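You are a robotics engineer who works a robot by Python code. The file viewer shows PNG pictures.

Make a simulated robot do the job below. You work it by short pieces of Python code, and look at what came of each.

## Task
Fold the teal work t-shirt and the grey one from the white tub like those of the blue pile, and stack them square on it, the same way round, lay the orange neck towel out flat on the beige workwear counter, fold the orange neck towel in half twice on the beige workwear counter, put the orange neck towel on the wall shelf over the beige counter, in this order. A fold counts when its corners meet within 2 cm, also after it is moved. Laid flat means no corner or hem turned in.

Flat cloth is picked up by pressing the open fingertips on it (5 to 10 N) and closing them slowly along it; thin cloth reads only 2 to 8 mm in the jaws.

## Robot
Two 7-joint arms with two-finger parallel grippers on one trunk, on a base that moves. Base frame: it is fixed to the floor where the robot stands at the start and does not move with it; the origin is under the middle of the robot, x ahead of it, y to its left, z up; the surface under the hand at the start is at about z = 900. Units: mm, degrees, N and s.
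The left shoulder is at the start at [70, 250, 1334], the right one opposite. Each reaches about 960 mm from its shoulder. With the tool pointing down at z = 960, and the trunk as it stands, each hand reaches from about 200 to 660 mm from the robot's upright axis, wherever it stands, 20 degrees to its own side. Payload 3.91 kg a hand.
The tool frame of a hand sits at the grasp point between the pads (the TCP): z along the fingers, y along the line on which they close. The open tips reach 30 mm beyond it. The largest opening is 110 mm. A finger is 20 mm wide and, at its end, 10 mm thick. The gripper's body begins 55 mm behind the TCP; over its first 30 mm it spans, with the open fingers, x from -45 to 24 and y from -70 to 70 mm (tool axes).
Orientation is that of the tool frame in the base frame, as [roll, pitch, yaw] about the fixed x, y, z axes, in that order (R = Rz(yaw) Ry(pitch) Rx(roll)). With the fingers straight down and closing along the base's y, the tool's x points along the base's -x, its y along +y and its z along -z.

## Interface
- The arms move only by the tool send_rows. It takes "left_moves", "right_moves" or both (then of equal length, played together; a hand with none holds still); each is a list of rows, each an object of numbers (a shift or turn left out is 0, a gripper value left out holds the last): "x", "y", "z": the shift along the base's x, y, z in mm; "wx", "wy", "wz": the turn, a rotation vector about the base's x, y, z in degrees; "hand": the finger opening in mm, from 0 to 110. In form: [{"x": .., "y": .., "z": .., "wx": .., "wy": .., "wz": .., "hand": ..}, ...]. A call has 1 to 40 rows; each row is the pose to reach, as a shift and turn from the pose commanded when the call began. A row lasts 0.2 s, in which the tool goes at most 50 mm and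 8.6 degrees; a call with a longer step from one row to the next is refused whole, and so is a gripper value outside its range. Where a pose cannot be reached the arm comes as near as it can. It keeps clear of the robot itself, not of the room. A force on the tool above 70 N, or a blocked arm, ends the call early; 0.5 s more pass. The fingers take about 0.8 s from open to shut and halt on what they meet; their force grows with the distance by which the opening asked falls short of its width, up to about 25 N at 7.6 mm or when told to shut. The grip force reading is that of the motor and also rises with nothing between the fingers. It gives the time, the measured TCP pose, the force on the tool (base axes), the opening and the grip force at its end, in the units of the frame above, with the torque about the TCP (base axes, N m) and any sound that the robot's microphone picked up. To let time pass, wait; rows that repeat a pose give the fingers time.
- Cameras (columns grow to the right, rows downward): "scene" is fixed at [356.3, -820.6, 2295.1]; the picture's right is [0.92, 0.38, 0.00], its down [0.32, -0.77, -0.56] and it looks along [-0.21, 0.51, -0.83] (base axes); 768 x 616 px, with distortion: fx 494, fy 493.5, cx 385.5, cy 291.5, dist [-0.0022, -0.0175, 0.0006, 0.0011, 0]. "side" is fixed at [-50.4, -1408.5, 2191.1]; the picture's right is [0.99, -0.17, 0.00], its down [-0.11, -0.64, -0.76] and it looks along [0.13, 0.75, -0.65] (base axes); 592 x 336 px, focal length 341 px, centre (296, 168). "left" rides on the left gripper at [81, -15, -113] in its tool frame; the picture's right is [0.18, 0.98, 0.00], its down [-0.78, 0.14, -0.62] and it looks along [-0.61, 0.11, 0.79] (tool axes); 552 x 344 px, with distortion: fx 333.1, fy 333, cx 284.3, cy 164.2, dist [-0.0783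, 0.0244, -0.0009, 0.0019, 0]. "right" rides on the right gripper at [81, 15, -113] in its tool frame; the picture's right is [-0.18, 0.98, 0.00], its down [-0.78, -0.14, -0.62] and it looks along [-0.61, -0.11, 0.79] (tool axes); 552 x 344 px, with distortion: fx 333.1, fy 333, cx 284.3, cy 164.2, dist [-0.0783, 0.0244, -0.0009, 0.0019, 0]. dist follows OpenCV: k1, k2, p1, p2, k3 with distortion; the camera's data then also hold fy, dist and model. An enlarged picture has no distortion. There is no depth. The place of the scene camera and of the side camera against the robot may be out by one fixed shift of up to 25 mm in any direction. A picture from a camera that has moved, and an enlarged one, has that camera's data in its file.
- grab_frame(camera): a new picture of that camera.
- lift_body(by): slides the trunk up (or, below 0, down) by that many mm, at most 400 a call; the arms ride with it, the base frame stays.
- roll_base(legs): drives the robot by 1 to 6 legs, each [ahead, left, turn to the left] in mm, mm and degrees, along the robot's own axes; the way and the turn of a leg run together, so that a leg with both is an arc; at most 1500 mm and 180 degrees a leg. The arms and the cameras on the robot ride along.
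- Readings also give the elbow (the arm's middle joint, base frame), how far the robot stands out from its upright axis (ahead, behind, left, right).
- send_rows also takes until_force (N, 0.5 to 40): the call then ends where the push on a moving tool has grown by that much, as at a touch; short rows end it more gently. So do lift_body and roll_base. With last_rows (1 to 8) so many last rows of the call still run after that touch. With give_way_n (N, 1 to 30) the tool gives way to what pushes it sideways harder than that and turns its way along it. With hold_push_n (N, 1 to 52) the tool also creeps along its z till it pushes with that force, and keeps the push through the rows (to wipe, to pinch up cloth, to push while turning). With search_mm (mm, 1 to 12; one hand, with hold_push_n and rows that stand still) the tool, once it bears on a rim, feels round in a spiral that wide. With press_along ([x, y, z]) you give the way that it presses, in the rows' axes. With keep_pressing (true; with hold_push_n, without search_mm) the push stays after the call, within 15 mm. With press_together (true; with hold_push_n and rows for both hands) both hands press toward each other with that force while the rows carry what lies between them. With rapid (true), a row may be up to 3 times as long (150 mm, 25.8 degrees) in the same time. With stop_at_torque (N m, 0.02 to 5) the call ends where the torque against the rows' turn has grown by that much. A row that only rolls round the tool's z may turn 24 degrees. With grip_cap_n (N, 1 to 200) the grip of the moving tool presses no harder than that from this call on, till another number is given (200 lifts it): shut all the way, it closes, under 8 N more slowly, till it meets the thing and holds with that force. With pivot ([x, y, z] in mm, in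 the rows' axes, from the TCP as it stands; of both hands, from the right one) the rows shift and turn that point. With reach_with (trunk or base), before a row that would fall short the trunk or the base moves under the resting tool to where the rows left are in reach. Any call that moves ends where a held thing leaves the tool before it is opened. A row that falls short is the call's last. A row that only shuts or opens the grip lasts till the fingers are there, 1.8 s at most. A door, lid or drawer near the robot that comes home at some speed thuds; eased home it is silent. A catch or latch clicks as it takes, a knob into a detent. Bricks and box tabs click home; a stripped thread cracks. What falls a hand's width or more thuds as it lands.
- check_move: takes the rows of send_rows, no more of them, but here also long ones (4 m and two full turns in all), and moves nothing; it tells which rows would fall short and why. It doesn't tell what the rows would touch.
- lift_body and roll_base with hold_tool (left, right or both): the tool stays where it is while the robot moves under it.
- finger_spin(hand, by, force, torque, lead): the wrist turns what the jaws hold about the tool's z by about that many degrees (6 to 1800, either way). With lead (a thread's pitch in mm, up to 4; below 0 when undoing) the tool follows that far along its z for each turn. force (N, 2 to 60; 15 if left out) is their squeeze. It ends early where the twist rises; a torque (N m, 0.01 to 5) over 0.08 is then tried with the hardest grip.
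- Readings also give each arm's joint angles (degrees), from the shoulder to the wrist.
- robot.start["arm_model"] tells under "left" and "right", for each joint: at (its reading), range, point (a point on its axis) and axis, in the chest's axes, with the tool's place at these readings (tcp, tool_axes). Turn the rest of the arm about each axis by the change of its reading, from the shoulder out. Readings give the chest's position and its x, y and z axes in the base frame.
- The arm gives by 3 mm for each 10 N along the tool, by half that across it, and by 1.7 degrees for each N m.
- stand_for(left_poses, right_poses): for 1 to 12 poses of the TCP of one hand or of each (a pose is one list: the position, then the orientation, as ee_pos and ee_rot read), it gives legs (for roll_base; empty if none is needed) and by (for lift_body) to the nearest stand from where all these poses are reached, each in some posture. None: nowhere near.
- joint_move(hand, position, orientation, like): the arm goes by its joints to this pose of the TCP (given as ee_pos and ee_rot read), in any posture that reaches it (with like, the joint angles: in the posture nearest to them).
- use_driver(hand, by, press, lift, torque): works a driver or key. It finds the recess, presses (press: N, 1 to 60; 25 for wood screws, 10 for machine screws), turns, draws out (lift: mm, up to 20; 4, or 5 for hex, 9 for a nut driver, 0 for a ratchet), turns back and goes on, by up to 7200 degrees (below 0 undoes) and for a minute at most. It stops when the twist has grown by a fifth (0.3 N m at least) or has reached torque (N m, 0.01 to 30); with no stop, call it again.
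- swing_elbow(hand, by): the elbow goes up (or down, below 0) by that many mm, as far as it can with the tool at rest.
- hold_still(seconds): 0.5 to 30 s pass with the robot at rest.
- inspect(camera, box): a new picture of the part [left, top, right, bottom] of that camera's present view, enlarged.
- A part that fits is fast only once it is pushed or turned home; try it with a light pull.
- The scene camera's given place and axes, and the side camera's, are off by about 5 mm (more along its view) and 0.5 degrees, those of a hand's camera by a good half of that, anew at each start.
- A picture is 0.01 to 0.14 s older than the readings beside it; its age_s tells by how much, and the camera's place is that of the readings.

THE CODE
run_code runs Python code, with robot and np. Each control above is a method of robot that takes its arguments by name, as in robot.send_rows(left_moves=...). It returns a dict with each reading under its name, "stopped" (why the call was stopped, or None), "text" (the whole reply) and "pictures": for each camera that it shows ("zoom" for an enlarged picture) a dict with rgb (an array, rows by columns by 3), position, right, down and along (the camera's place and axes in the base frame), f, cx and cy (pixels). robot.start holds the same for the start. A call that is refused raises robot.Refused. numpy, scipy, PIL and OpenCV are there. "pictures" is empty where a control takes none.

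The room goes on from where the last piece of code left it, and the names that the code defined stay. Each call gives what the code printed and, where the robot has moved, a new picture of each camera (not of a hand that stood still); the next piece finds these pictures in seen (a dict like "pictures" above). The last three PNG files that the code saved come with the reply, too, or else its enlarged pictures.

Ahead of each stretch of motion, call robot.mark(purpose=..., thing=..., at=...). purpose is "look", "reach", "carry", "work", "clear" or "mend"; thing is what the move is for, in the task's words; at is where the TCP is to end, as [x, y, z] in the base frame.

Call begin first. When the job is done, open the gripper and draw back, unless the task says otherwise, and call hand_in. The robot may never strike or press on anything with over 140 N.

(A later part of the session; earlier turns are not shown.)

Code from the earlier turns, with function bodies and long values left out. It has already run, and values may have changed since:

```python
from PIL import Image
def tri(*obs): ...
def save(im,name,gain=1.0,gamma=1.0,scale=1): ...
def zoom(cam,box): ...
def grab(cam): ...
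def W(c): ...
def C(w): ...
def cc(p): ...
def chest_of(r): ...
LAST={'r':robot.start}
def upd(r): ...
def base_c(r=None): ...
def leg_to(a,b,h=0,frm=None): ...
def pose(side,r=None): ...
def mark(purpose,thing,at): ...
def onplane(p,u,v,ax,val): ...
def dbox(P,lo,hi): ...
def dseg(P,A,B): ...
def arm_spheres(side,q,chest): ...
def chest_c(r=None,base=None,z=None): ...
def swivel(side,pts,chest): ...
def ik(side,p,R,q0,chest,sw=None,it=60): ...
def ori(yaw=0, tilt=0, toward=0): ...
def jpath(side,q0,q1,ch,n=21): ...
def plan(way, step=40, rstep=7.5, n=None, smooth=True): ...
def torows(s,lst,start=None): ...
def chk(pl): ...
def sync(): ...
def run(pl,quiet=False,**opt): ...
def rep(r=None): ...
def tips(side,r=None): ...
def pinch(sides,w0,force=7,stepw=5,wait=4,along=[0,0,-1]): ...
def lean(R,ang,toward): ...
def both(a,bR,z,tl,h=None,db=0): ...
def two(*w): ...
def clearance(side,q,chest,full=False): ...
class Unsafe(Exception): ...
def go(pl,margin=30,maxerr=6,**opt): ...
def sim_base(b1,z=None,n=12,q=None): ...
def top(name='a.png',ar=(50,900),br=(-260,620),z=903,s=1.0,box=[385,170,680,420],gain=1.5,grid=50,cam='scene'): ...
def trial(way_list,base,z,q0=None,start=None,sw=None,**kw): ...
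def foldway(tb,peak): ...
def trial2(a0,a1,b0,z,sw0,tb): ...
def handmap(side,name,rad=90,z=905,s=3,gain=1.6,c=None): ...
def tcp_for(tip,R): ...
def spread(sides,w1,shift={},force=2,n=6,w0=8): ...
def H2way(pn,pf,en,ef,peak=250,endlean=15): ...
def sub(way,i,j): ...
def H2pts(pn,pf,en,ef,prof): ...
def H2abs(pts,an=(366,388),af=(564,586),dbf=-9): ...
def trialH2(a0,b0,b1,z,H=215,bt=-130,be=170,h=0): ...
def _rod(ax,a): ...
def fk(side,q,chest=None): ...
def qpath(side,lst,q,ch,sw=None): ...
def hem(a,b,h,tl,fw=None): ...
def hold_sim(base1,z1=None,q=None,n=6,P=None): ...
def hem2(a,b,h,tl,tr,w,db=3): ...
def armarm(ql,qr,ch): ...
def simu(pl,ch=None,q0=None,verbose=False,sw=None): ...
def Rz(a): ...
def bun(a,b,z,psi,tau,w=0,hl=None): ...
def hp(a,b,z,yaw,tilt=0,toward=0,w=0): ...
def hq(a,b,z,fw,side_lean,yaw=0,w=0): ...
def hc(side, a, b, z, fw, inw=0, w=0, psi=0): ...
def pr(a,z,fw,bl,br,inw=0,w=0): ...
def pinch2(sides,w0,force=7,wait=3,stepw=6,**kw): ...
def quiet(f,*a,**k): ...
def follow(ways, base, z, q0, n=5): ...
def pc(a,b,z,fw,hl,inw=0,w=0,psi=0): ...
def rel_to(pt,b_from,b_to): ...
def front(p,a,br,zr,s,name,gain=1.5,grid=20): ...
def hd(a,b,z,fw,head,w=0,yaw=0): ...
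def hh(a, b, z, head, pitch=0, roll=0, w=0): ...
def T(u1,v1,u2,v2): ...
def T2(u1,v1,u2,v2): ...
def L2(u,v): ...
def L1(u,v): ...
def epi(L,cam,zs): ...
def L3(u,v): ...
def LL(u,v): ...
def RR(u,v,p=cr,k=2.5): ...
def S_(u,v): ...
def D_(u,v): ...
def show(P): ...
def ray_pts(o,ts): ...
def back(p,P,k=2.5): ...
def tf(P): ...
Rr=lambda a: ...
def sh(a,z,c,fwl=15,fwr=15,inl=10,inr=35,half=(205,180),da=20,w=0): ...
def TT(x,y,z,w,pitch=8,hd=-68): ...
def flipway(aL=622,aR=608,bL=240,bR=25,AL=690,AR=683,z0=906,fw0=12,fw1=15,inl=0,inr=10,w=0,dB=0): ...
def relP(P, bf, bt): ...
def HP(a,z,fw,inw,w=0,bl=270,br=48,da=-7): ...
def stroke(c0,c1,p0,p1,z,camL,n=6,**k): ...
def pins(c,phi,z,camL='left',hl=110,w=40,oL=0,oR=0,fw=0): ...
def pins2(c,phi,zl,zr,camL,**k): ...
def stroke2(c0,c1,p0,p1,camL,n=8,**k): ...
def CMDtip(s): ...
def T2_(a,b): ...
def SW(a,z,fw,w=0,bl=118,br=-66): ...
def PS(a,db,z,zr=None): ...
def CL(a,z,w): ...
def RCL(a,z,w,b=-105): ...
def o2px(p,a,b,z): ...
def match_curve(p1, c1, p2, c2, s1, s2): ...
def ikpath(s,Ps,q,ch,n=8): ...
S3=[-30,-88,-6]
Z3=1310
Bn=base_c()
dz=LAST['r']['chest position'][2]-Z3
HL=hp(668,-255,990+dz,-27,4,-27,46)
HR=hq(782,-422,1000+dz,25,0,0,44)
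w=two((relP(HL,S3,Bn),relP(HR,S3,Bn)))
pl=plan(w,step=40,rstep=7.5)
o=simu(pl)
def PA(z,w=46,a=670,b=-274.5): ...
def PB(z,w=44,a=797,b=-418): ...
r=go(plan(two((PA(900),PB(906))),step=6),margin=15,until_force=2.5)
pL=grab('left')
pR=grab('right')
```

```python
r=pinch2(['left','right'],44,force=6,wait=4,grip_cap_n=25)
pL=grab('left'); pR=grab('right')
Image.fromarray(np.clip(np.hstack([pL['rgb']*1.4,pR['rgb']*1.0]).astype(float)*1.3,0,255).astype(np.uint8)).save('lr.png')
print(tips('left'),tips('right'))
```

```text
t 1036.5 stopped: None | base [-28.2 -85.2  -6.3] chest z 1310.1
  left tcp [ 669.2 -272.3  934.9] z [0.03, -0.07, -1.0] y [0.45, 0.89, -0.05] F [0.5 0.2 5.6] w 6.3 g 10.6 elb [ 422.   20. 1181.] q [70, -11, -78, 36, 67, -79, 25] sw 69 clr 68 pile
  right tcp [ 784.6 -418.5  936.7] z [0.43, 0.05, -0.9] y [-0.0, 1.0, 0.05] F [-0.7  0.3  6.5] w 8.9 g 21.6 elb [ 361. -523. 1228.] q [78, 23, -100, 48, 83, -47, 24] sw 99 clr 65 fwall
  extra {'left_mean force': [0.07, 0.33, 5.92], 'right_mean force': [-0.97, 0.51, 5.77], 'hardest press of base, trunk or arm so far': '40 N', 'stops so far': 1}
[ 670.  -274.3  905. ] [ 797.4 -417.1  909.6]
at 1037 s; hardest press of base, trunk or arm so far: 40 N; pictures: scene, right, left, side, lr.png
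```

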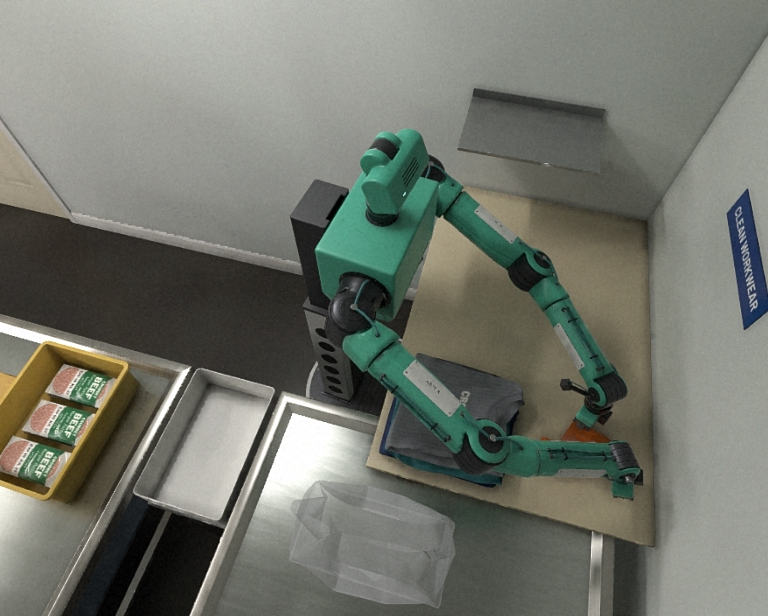

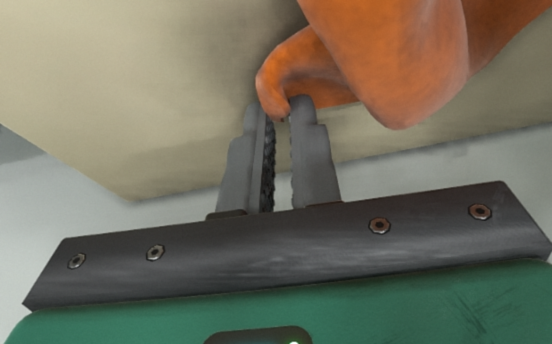

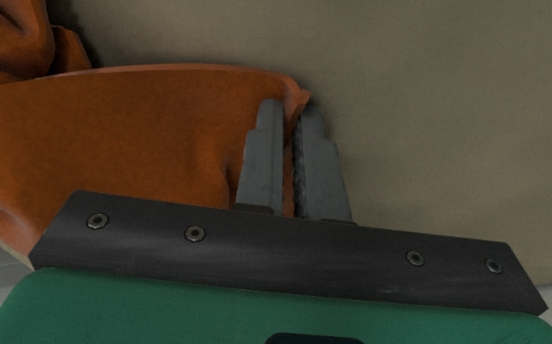

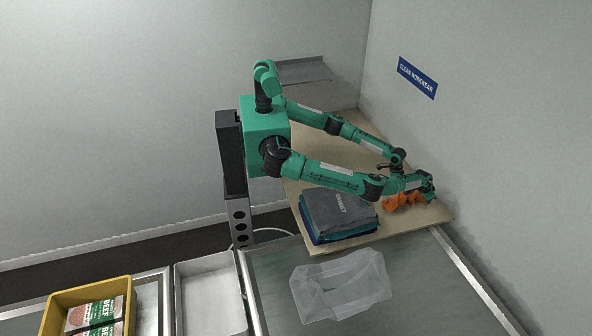

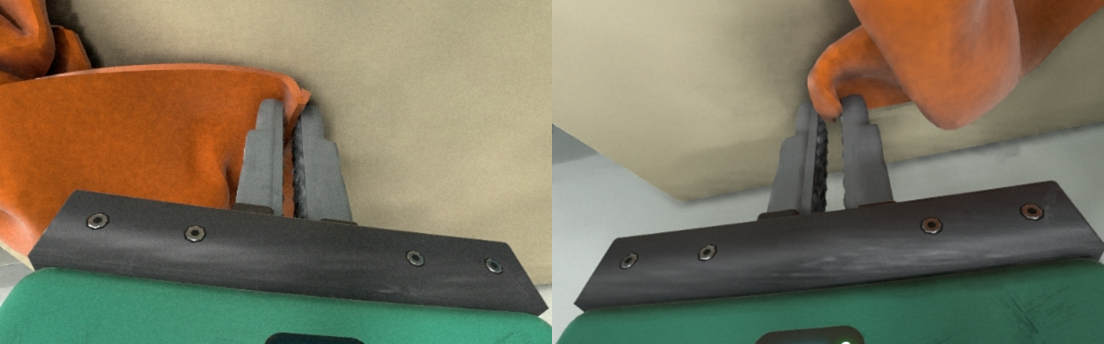

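```python
def TP(a,b,z,fl,fr,hl=117,psi=0,w=0,inl=0,inr=0):
    e=Rz(psi)@np.array([0,1.,0])
    L=hc('left',a+hl*e[0],b+hl*e[1],z,fl,inl,w,psi)
    R=Rz(psi)@lean(ori(0,fr,0),inr,90); return (L,(tcp_for([a-hl*e[0],b-hl*e[1],z],R),R,w))
mark('work','orange neck towel',[700,-150,1330])
r=go(plan(two((PA(918,0),PB(923,0))),step=7),margin=15,grip_cap_n=25)
Lm=hp(672,-235,985,-45,5,0,0); Rm=hq(780,-415,990,25,0,5,0)
w=two((Lm,Rm),TP(715,-275,1120,15,28,113,14))
pl=plan(w,step=30,rstep=6); o=simu(pl)
```

```text
sim left 2 rows; clear (72, 'pile', 19, 0) err 0 q [71, -11, -78, 35, 67, -80, 25] elb [ 423.   16. 1187.] sw 69
 sim right 2 rows; clear (61, 'fwall', 20, 1) err 0 q [79, 23, -100, 48, 84, -48, 23] elb [ 363. -523. 1233.] sw 99
 arm-arm (37, 18, 19, 0)
t 1038.3 stopped: None | base [-28.2 -85.2  -6.3] chest z 1310.0
  left tcp [ 669.5 -272.6  945.6] z [0.03, -0.06, -1.0] y [0.45, 0.89, -0.04] F [-0.3  0.6  0.6] w 4.4 g 24.9 elb [ 424.   25. 1185.] q [71, -10, -78, 38, 67, -80, 26] sw 69 clr 73 pile
  right tcp [ 783.5 -420.4  947.3] z [0.42, 0.04, -0.91] y [0.01, 1.0, 0.05] F [-0.7  0.1  0.5] w 8.5 g 20.5 elb [ 359. -527. 1235.] q [79, 24, -100, 50, 83, -49, 25] sw 99 clr 64 fwall
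  extra {'hardest press of base, trunk or arm so far': '40 N', 'stops so far': 1}
 sim left 9 rows; clear (88, 'pile', 19, 0) err 0 q [87, 9, -81, 70, 69, -94, -11] elb [ 469.  151. 1290.] sw 81
 sim right 9 rows; clear (66, 'fwall', 20, 0) err 0 q [95, 36, -98, 76, 84, -60, 23] elb [ 324. -599. 1336.] sw 96
 arm-arm (49, 18, 19, 0)
at 1038 s; hardest press of base, trunk or arm so far: 40 N; pictures: scene, right, left, side
```

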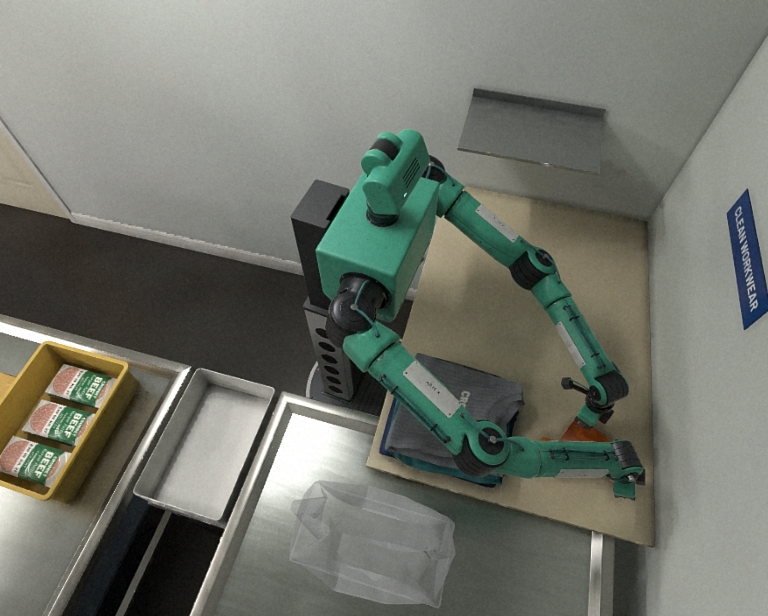

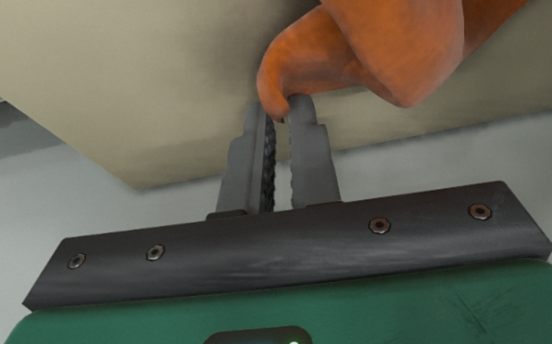

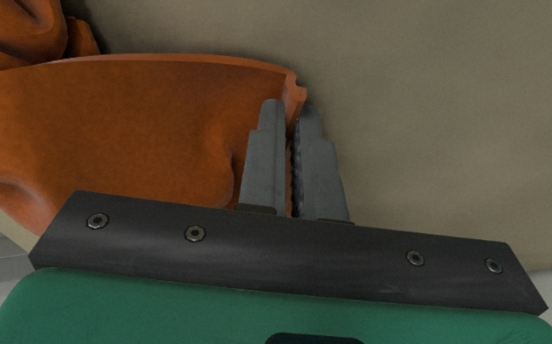

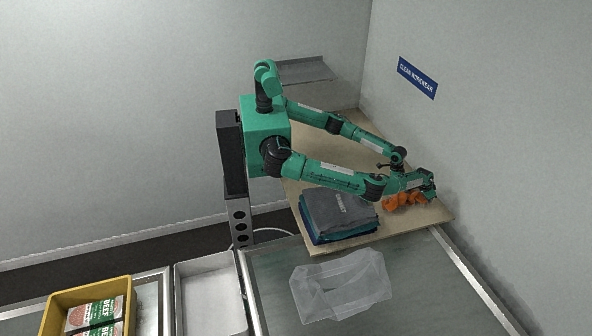

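```python
r=go(pl,margin=15)
if min(r['left_opening'],r['right_opening'])>1.5 if 'left_opening' in r else True:
    r=upd(robot.lift_body(by=185)); sync(); rep()
td=cc(zoom('side',[340,100,480,240])); save(td,'t2.png',gain=1.4,scale=2)
ts=cc(zoom('scene',[500,310,720,510])); save(ts,'t1.png',gain=1.5,scale=1.3)
print([k for k in r if 'open' in k])
```

```text
sim left 9 rows; clear (88, 'pile', 19, 0) err 0 q [87, 9, -81, 70, 69, -94, -11] elb [ 469.  151. 1290.] sw 81
 sim right 9 rows; clear (66, 'fwall', 20, 0) err 0 q [95, 36, -98, 76, 84, -60, 23] elb [ 324. -599. 1336.] sw 96
 arm-arm (49, 18, 19, 0)
t 1040.7 stopped: None | base [-28.2 -85.2  -6.3] chest z 1311.1
  left tcp [ 680.3 -167.7 1149.1] z [0.25, 0.07, -0.97] y [0.94, 0.24, 0.26] F [0.3 0.6 0.6] w 4.4 g 25.4 elb [ 466.  154. 1291.] q [86, 9, -80, 71, 69, -95, -10] sw 80 clr 116 shelf
  right tcp [ 729.4 -389.  1146.7] z [0.45, 0.11, -0.88] y [-0.25, 0.97, -0.0] F [-0.7  0.2  0.3] w 8.5 g 20.7 elb [ 319. -599. 1339.] q [95, 36, -98, 77, 84, -60, 23] sw 96 clr 121 fwall
  extra {'hardest press of base, trunk or arm so far': '40 N', 'stops so far': 1}
t 1043.8 stopped: None | base [-28.2 -85.2  -6.3] chest z 1496.0
  left tcp [ 680.1 -167.4 1332.8] z [0.26, 0.07, -0.96] y [0.94, 0.23, 0.26] F [-0.1  0.1  0.6] w 4.4 g 25.2 elb [ 467.  155. 1477.] q [87, 9, -81, 71, 69, -95, -10] sw 81 clr 136 fwall
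  right tcp [ 729.6 -388.7 1331. ] z [0.45, 0.11, -0.89] y [-0.24, 0.97, -0.0] F [-1.   0.4  0. ] w 8.5 g 20.3 elb [ 319. -599. 1525.] q [95, 36, -98, 77, 84, -60, 23] sw 96 clr 120 fwall
  extra {'hardest press of base, trunk or arm so far': '40 N', 'stops so far': 1}
[]
at 1046 s; hardest press of base, trunk or arm so far: 40 N; pictures: scene, right, left, side, t2.png, t1.png
```

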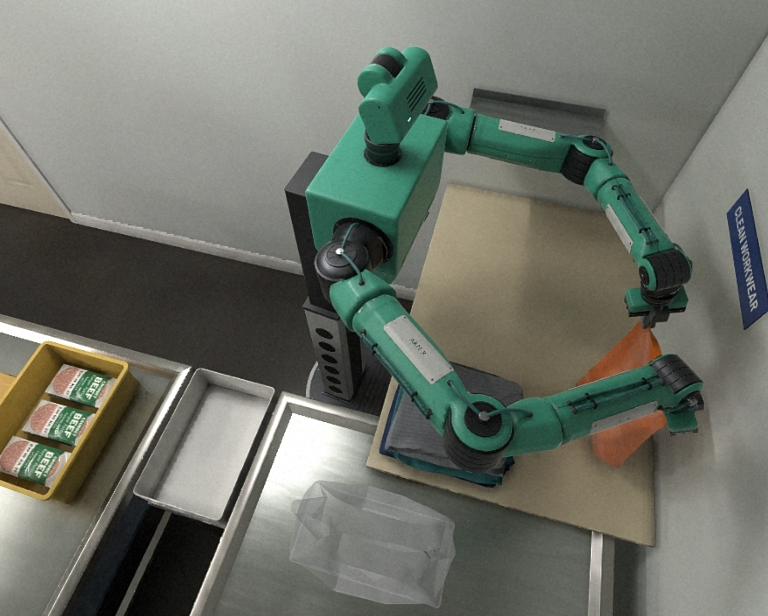

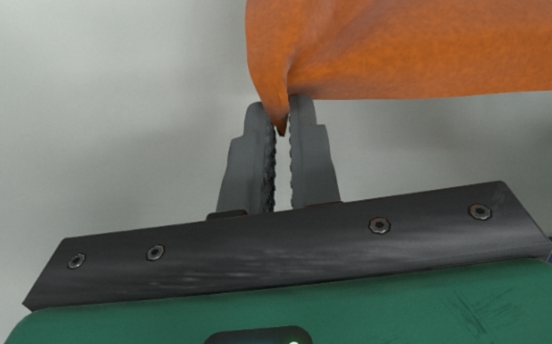

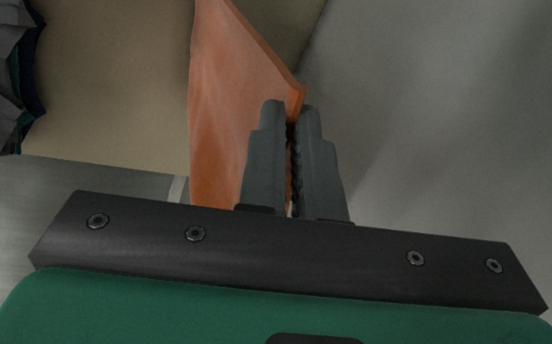

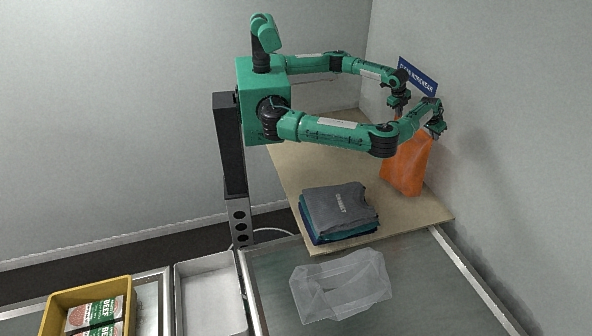

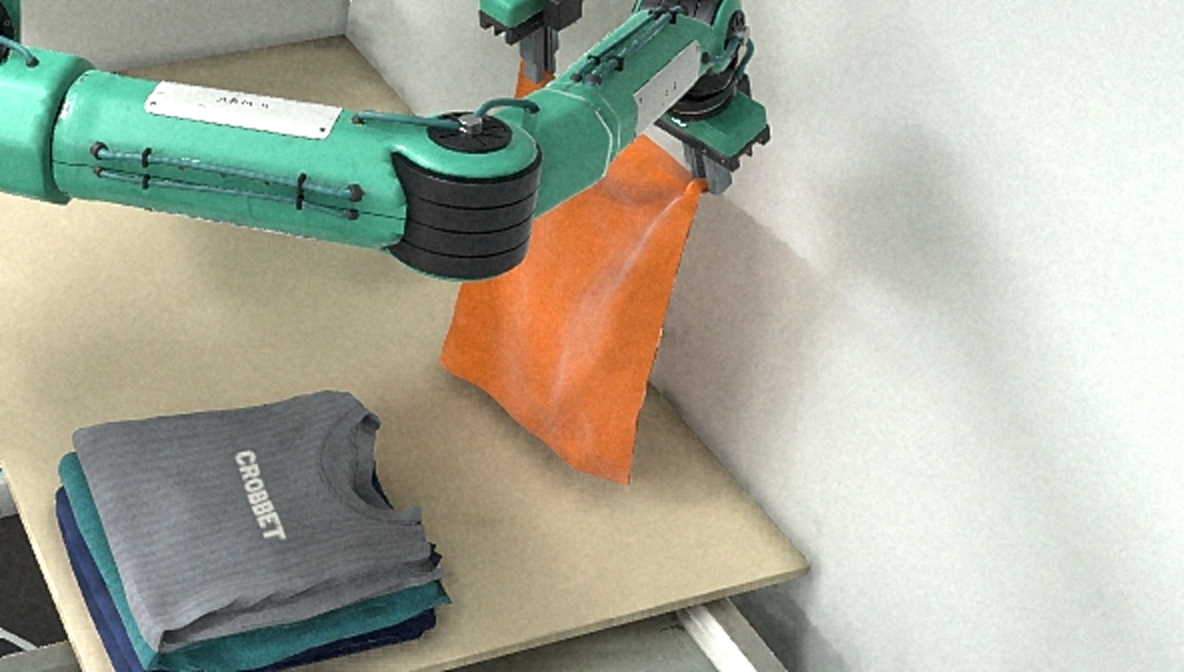

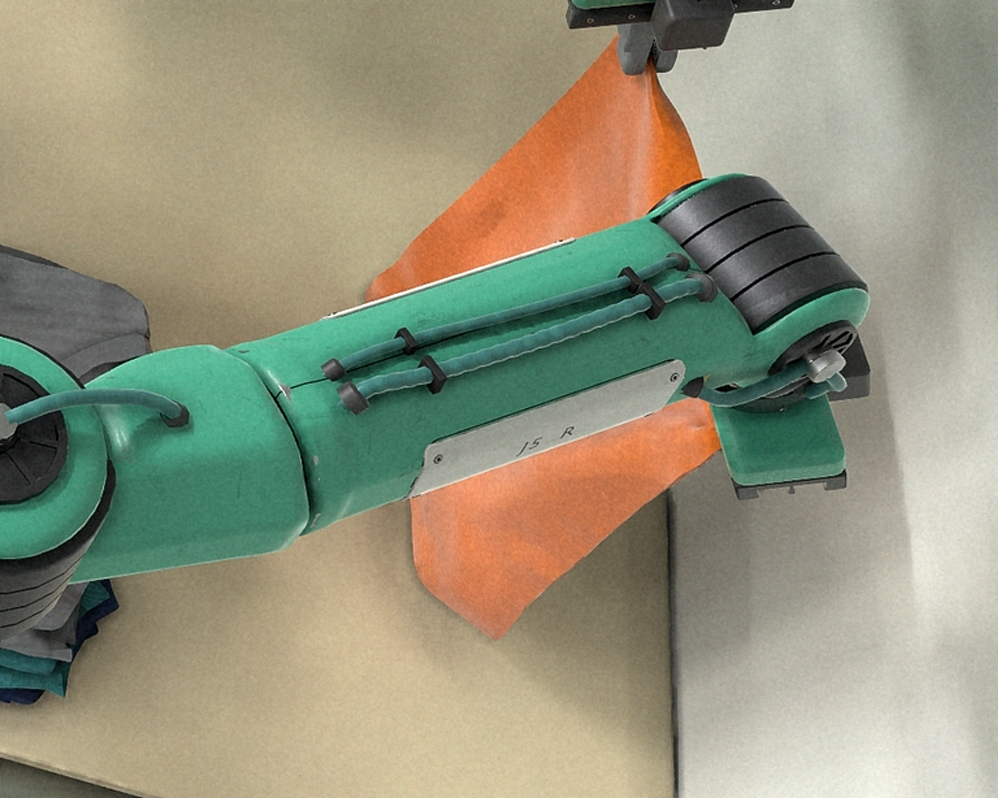

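```python
D_=tri((ts,497/1.3,640/1.3),(td,629/2,485/2)); print(D_)
E_=tri((ts,364/1.3,298/1.3),(td,441/2,363/2)); print(E_)
print(tips('left'),tips('right'),np.linalg.norm(D_[0]-tips('right')),np.linalg.norm(E_[0]-tips('left')),np.linalg.norm(D_[0]-E_[0]))
print(list(r.keys()))
top('s1.png',(90,560),(-580,-150),980,2,[360,320,530,500])
```

```text
(array([ 761.9, -385.3,  892.6]), [2.824069422184161, 2.8240694221841163])
(array([ 651.8, -153.3,  903.6]), [0.1435595641200351, 0.1435595641201701])
[ 687.8 -165.4 1303.9] [ 743.1 -385.3 1304.4] 412.25077073940065 402.06579341538287 257.03465971309316
['stopped', 'text', 'clock', 'left_ee_pos', 'left_ee_rot', 'left_ft_force', 'left_wrist_torque', 'left_width', 'left_grip_force', 'left_joint angles', 'left_elbow', 'right_ee_pos', 'right_ee_rot', 'right_ft_force', 'right_wrist_torque', 'right_width', 'right_grip_force', 'right_joint angles', 'right_elbow', 'trunk travel left (down, up)', 'robot x, y, heading', 'stands out', 'chest position', 'chest axes', 'hardest press of base, trunk or arm so far', 'stops so far', 'pictures']
at 1048 s; hardest press of base, trunk or arm so far: 40 N; pictures: s1.png
```

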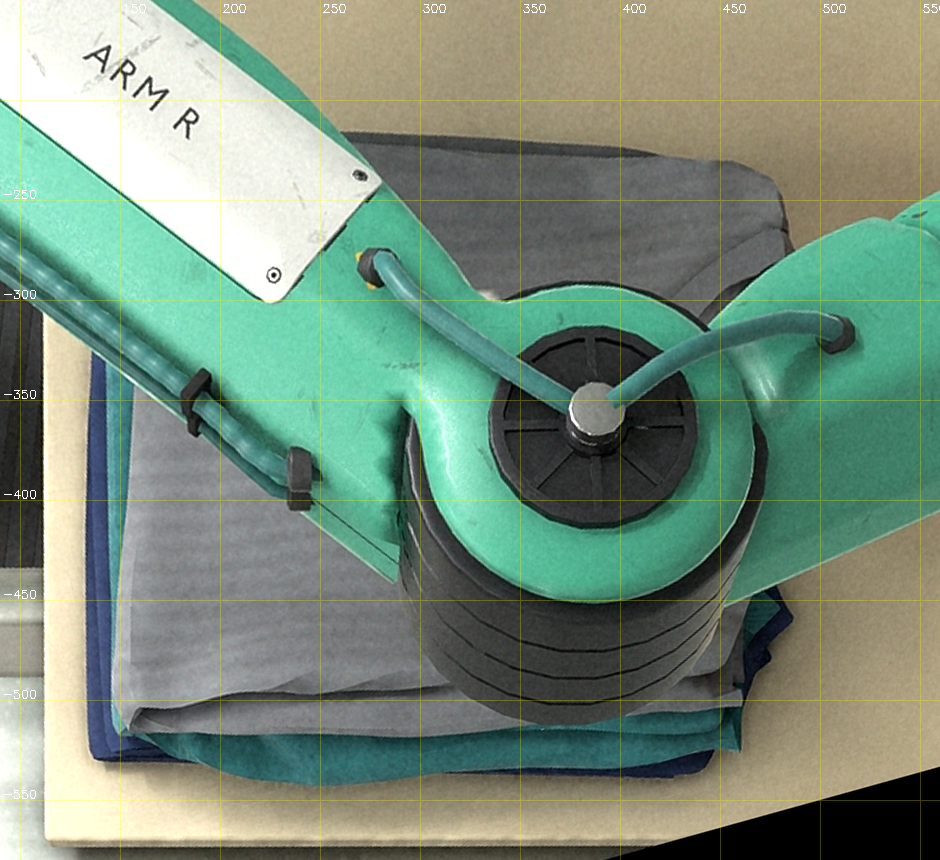

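```python
def wd(s): return LAST['r'][s+'_width']
Bn=base_c(); S4=[-420,-85,-3]; TB=15
a1,b1,p1=rel_to((62,TB),S4,Bn); print(a1,b1,p1)
w1=two(TP(690,-190,1345,22,32,116,6),TP(600,-70,1350,24,32,118,0),TP(a1,b1,1350,22,30,118,p1))
q=trial([w1],Bn,1496,step=35,rstep=6)
sim_base(S4,1496,q=q)
for zc in (1350,):
    sim_base(S4,zc,n=2,q=q)
    ch=chest_c(base=S4,z=zc); print('tips',fk('left',q['left'],ch)[0].round(), clearance('left',q['left'],ch,True))
    q2=trial([two(TP(160,TB,1160,14,28,118),TP(290,TB,1075,4,25,118))],S4,zc,q,step=35)
    S5=[-190,-85,-3]
    for sw in (None,45,35):
        qq=dict(q2)
        if sw:
            p,R=fk('left',q2['left'],ch)[:2]; qq['left'],e1,e2=ik('left',p,R,q2['left'],ch,sw); print('sw',sw,np.round(qq['left']),e1)
        print([round(clearance('left',qq['left'],chest_c(base=[a,-85,-3],z=zc))[0]) for a in (-420,-340,-270,-190)])
        q3=trial([two(TP(535,TB,985,-5,22,118),TP(555,TB,915,-12,20,118))],S5,zc,qq,step=30)
```

```text
458.7144194377589 -13.073864024072975 -3.3
 sim left 12 rows; clear (61, 'lwall', 7, 11) err 0 q [87, 60, -75, 136, 76, -95, -13] elb [ 318.  469. 1490.] sw 83
 sim right 12 rows; clear (139, 'fwall', 18, 0) err 0 q [106, 19, -97, 124, 72, -87, 104] elb [ 370. -489. 1600.] sw 104
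 sim base {'left': (42, 'lwall', 7, np.float64(1.0)), 'right': (391, 'shelf', 17, np.float64(0.73))}
 sim base {'left': (-18, 'shelf', 7, np.float64(0.0)), 'right': (266, 'pile', 18, np.float64(0.0))}
tips [  51.  133. 1232.] {'lwall': (42, 7), 'fwall': (773, 17), 'shelf': (161, 19), 'counter': (363, 18), 'pile': (432, 18), 'steel': (624, 18), 'strut': (213, 10)}
 sim left 8 rows; clear (22, 'shelf', 10, 7) err 0 q [80, 38, -82, 80, 79, -88, -46] elb [  -5.  376. 1295.] sw 84
 sim right 8 rows; clear (154, 'pile', 18, 7) err 0 q [92, 12, -104, 81, 69, -68, 73] elb [  27. -422. 1356.] sw 102
[22, -17, -62, -62]
 sim left 6 rows; clear (-62, 'shelf', 7, 0) err 0 q [71, 18, -85, 37, 84, -86, -69] elb [ 263.  250. 1227.] sw 85
 sim right 6 rows; clear (52, 'pile', 18, 5) err 0 q [77, 4, -107, 57, 70, -57, 61] elb [ 254. -364. 1258.] sw 100
sw 45 [  56.   26.  -38.   80.   48. -110.  -57.] 0.021947700262374664
[71, 57, 49, 35]
 sim left 6 rows; clear (41, 'shelf', 5, 0) err 0 q [60, 13, -44, 37, 47, -98, -74] elb [ 243.  221. 1167.] sw 46
 sim right 6 rows; clear (52, 'pile', 18, 5) err 0 q [77, 4, -107, 57, 70, -57, 61] elb [ 254. -364. 1258.] sw 100
sw 35 [  52.   21.  -29.   80.   38. -114.  -63.] 2.8627439580376284
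[90, 85, 82, 63]
 sim left 6 rows; clear (68, 'shelf', 5, 0) err 0 q [58, 11, -34, 37, 37, -100, -76] elb [ 239.  208. 1156.] sw 36
 sim right 6 rows; clear (52, 'pile', 18, 5) err 0 q [77, 4, -107, 57, 70, -57, 61] elb [ 254. -364. 1258.] sw 100
at 1048 s; hardest press of base, trunk or arm so far: 40 N; pictures: none, as the robot has not moved
```

```python
S4=[-570,-88,-4]
a1,b1,p1=rel_to((62,TB),S4,Bn); print(a1,b1,p1)
w1=two(TP(690,-190,1342,22,30,116,6),TP(a1,b1,1345,22,30,118,p1))
q=trial([w1],Bn,1496,step=35,rstep=6)
sim_base(S4,1496,q=q)
zc=1340
ch=chest_c(base=S4,z=zc); print('tips',fk('left',q['left'],ch)[0].round(), clearance('left',q['left'],ch,True))
q2=trial([two(TP(110,TB,1120,12,28,118),TP(170,TB,1040,2,25,118))],S4,zc,q,step=35)
S5=[-220,-88,-4]
for sw in (45,38):
    qq=dict(q2)
    p,R=fk('left',q2['left'],ch)[:2]; qq['left'],e1,e2=ik('left',p,R,q2['left'],ch,sw); print('sw',sw,np.round(qq['left']),e1,fk('left',qq['left'],ch)[2][3].round(),fk('left',q2['left'],ch)[2][3].round())
    print([round(clearance('left',qq['left'],chest_c(base=[a,-88,-4],z=zc))[0]) for a in (-570,-420,-340,-270,-220)],[round(clearance('right',qq['right'],chest_c(base=[a,-88,-4],z=zc))[0]) for a in (-570,-420,-340,-270,-220)])
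    q3=trial([two(TP(545,TB,975,-3,22,118),TP(555,TB,912,-8,20,118))],S5,zc,qq,step=30)
```

```text
607.3816934770241 -7.608454874754216 -2.3
 sim left 9 rows; clear (96, 'lwall', 7, 8) err 0 q [86, 53, -77, 111, 72, -89, -29] elb [ 356.  434. 1484.] sw 82
 sim right 9 rows; clear (139, 'fwall', 18, 0) err 0 q [103, 16, -99, 99, 71, -77, 83] elb [ 382. -472. 1580.] sw 103
 sim base {'left': (84, 'lwall', 7, np.float64(1.0)), 'right': (268, 'fwall', 20, np.float64(0.0))}
tips [  51.  133. 1217.] {'lwall': (84, 7), 'fwall': (773, 17), 'shelf': (159, 19), 'counter': (349, 18), 'pile': (423, 18), 'steel': (615, 18), 'strut': (217, 19)}
 sim left 6 rows; clear (94, 'shelf', 19, 3) err 0 q [79, 35, -82, 71, 80, -86, -51] elb [-138.  349. 1276.] sw 84
 sim right 6 rows; clear (123, 'pile', 18, 5) err 0 q [89, 7, -104, 71, 70, -65, 68] elb [-123. -402. 1328.] sw 101
sw 45 [  57.   25.  -39.   71.   47. -107.  -62.] 0.015063372813802921 [-156.  290. 1154.] [-138.  349. 1276.]
[105, 85, 75, 57, 54] [123, 123, 123, 123, 123]
 sim left 5 rows; clear (60, 'shelf', 6, 0) err 0 q [62, 13, -43, 33, 45, -94, -76] elb [ 225.  208. 1170.] sw 45
 sim right 5 rows; clear (52, 'pile', 18, 4) err 0 q [77, -2, -105, 45, 74, -57, 53] elb [ 220. -336. 1243.] sw 99
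sw 38 [  55.   22.  -32.   71.   40. -110.  -65.] 0.0010279017623930024 [-159.  272. 1137.] [-138.  349. 1276.]
[105, 99, 94, 80, 73] [123, 123, 123, 123, 123]
 sim left 5 rows; clear (70, 'counter', 17, 4) err 0 q [61, 12, -36, 33, 38, -95, -78] elb [ 223.  201. 1164.] sw 38
 sim right 5 rows; clear (52, 'pile', 18, 4) err 0 q [77, -2, -105, 45, 74, -57, 53] elb [ 220. -336. 1243.] sw 99
at 1048 s; hardest press of base, trunk or arm so far: 40 N; pictures: none, as the robot has not moved
```

```python
mark('carry','orange neck towel',[60,15,1220])
r=go(plan(w1,step=35,rstep=6),margin=50)
assert min(wd('left'),wd('right'))>2 and sim_base(S4)>50
r=upd(robot.roll_base(legs=[leg_to(*S4)])); sync(); rep(); print(tips('left'),tips('right'))
td=cc(zoom('side',[215,60,335,230])); save(td,'t2.png',gain=1.4,scale=2.2)
ts=cc(zoom('scene',[320,180,500,380])); save(ts,'t1.png',gain=1.5,scale=1.3)
```

```text
sim left 9 rows; clear (96, 'lwall', 7, 8) err 0 q [86, 54, -77, 112, 72, -89, -29] elb [ 356.  434. 1484.] sw 82
 sim right 9 rows; clear (134, 'fwall', 18, 0) err 0 q [103, 16, -99, 100, 71, -78, 84] elb [ 387. -473. 1580.] sw 103
t 1050.8 stopped: None | base [-28.2 -85.3  -6.3] chest z 1494.7
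  left tcp [ 599.3  114.1 1373.8] z [0.37, -0.02, -0.93] y [0.93, -0.04, 0.37] F [-0.1 -3.2  0.1] w 4.4 g 25.0 elb [ 350.  437. 1484.] q [86, 54, -76, 113, 73, -90, -29] sw 82 clr 90 lwall
  right tcp [ 586.4 -119.3 1372.7] z [0.51, -0.02, -0.86] y [0.04, 1.0, -0.01] F [-0.5  3.4  0.7] w 4.1 g 25.3 elb [ 383. -470. 1581.] q [103, 15, -99, 100, 71, -79, 84] sw 103 clr 274 fwall
  extra {'hardest press of base, trunk or arm so far': '40 N', 'stops so far': 1}
 sim base {'left': (79, 'lwall', 7, np.float64(1.0)), 'right': (276, 'fwall', 20, np.float64(0.0))}
t 1054.9 stopped: None | base [-574.5  -90.    -4.1] chest z 1494.8
  left tcp [  49.4  135.6 1373.8] z [0.37, -0.01, -0.93] y [0.93, -0.0, 0.37] F [ 0.2 -2.8 -0.1] w 4.4 g 25.6 elb [-212.  449. 1484.] q [86, 54, -76, 112, 73, -90, -29] sw 82 clr 79 lwall
  right tcp [  45.   -98.6 1373.4] z [0.51, -0.0, -0.86] y [0.0, 1.0, -0.0] F [-0.8  3.6  0.1] w 4.1 g 25.2 elb [-146. -458. 1581.] q [103, 16, -98, 100, 71, -79, 84] sw 103 clr 399 shelf
  extra {'hardest press of base, trunk or arm so far': '40 N', 'stops so far': 1}
[  60.6  135.4 1345.9] [  60.2  -98.7 1347.6]
at 1057 s; hardest press of base, trunk or arm so far: 40 N; pictures: scene, right, left, side, t2.png, t1.png
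```

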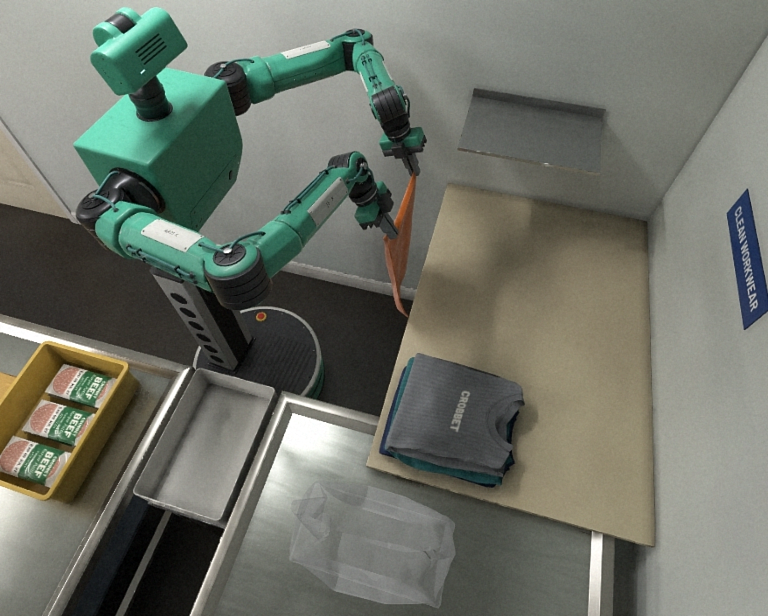

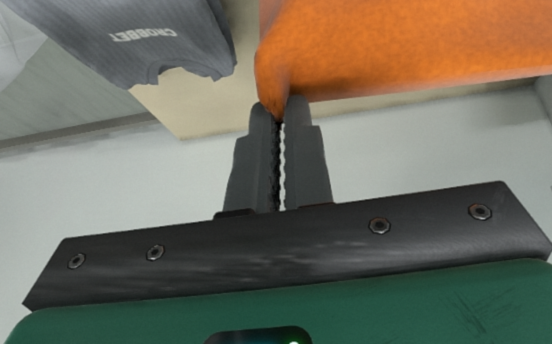

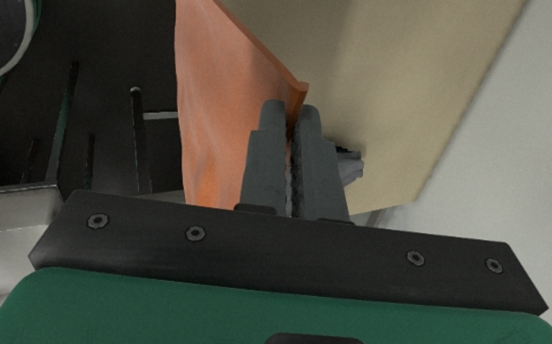

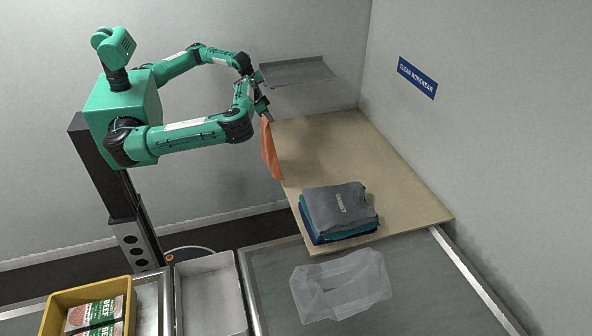

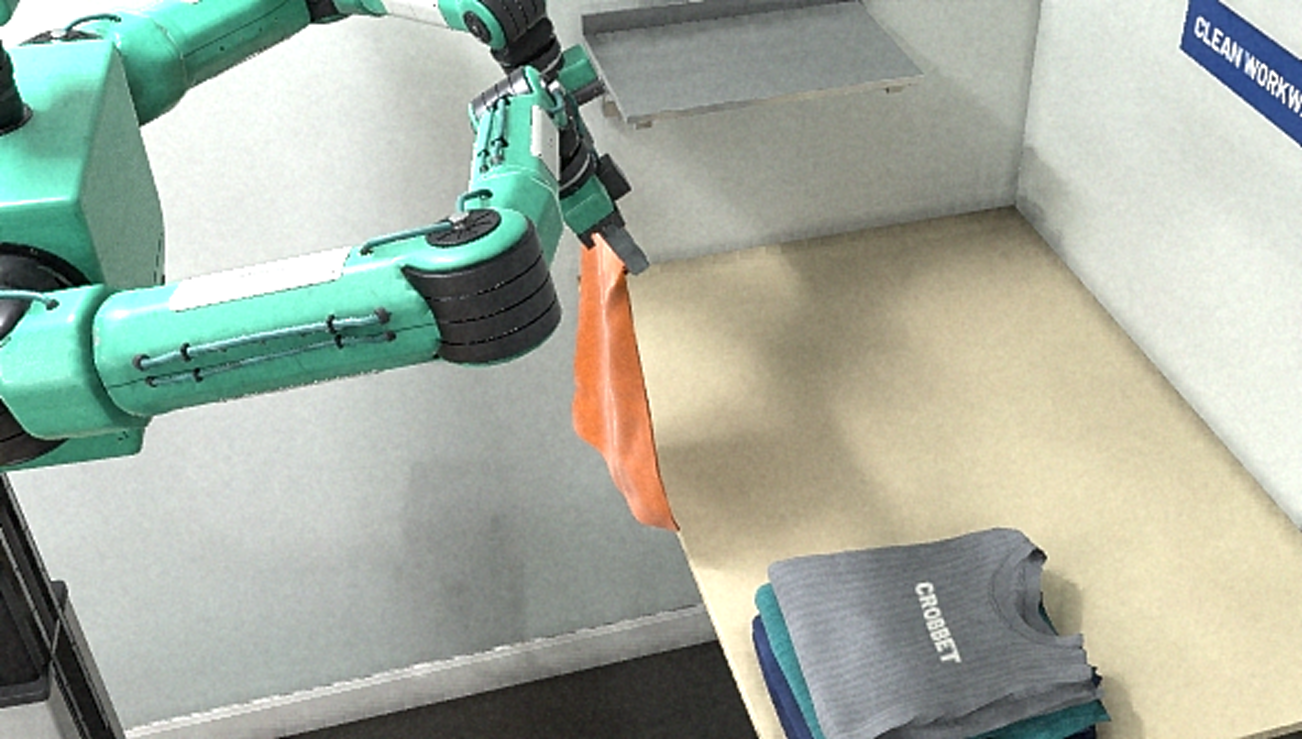

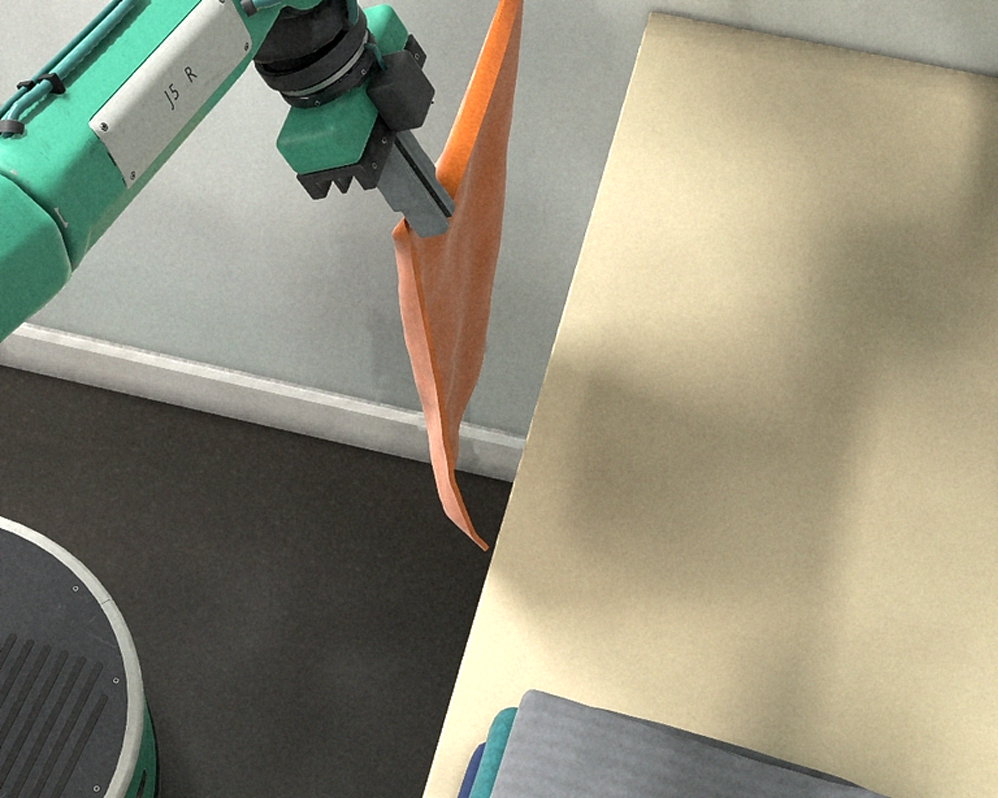

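```python
HT=113
r=go(plan(two(TP(38,TB+3,1335,18,28,HT)),step=14),margin=50)
assert sim_base(base_c(),1340,n=2)>50
r=upd(robot.lift_body(by=1340-LAST['r']['chest position'][2])); sync(); rep()
td=cc(zoom('side',[215,90,335,250])); save(td,'t2.png',gain=1.4,scale=2)
r=go(plan(two(TP(105,TB,1115,10,27,HT),TP(165,TB,1040,2,25,HT)),step=30),margin=50)
ts=cc(zoom('scene',[340,220,500,380])); save(ts,'t1.png',gain=1.5,scale=1.3)
top('s1.png',(90,560),(-580,-150),980,2,[360,320,530,500])
```

```text
sim left 2 rows; clear (80, 'lwall', 7, 0) err 0 q [86, 54, -77, 114, 75, -92, -28] elb [-208.  449. 1480.] sw 82
 sim right 2 rows; clear (397, 'shelf', 17, 1) err 0 q [102, 15, -99, 102, 72, -79, 86] elb [-142. -455. 1574.] sw 102
t 1061.4 stopped: None | base [-574.4  -89.9   -4.1] chest z 1494.9
  left tcp [  28.6  126.9 1363.4] z [0.31, -0.0, -0.95] y [0.95, -0.0, 0.31] F [0.  0.4 0.7] w 4.4 g 25.6 elb [-210.  447. 1481.] q [86, 54, -76, 114, 75, -92, -27] sw 82 clr 81 lwall
  right tcp [  24.1  -97.8 1361.3] z [0.47, 0.0, -0.88] y [-0.0, 1.0, 0.0] F [-0.5  0.5  0. ] w 4.1 g 24.8 elb [-145. -460. 1574.] q [102, 16, -98, 103, 72, -80, 86] sw 102 clr 400 shelf
  extra {'hardest press of base, trunk or arm so far': '40 N', 'stops so far': 1}
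 sim base {'left': (84, 'lwall', 7, np.float64(0.0)), 'right': (286, 'pile', 18, np.float64(0.0))}
t 1064.2 stopped: None | base [-574.4  -89.9   -4.1] chest z 1340.3
  left tcp [  27.8  127.1 1209.4] z [0.31, -0.0, -0.95] y [0.95, -0.0, 0.31] F [0.2 0.2 0.7] w 4.4 g 25.0 elb [-209.  447. 1327.] q [86, 54, -77, 114, 75, -92, -27] sw 82 clr 81 lwall
  right tcp [  23.8  -98.4 1206.7] z [0.47, -0.0, -0.88] y [0.0, 1.0, -0.0] F [-0.4 -0.  -0.2] w 4.1 g 25.6 elb [-145. -460. 1421.] q [102, 16, -98, 103, 72, -79, 86] sw 102 clr 284 pile
  extra {'hardest press of base, trunk or arm so far': '40 N', 'stops so far': 1}
 sim left 7 rows; clear (92, 'lwall', 7, 0) err 0 q [78, 36, -82, 72, 79, -87, -50] elb [-138.  351. 1274.] sw 84
 sim right 7 rows; clear (125, 'pile', 18, 6) err 0 q [89, 7, -104, 72, 69, -65, 69] elb [-122. -401. 1327.] sw 101
t 1067.5 stopped: None | base [-574.4  -89.9   -4.1] chest z 1339.9
  left tcp [ 165.6  128.3 1068.6] z [0.04, -0.0, -1.0] y [1.0, -0.0, 0.04] F [-0.2  0.   0.6] w 4.4 g 24.6 elb [-142.  352. 1274.] q [78, 36, -81, 73, 79, -87, -50] sw 83 clr 107 shelf
  right tcp [ 153.1  -97.5 1066. ] z [0.42, 0.0, -0.91] y [0.0, 1.0, 0.0] F [-0.8 -0.   0.2] w 4.1 g 25.1 elb [-124. -405. 1327.] q [89, 8, -104, 73, 69, -66, 69] sw 101 clr 127 pile
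  extra {'hardest press of base, trunk or arm so far': '40 N', 'stops so far': 1}
at 1070 s; hardest press of base, trunk or arm so far: 40 N; pictures: scene, right, left, side, t2.png, t1.png, s1.png
```

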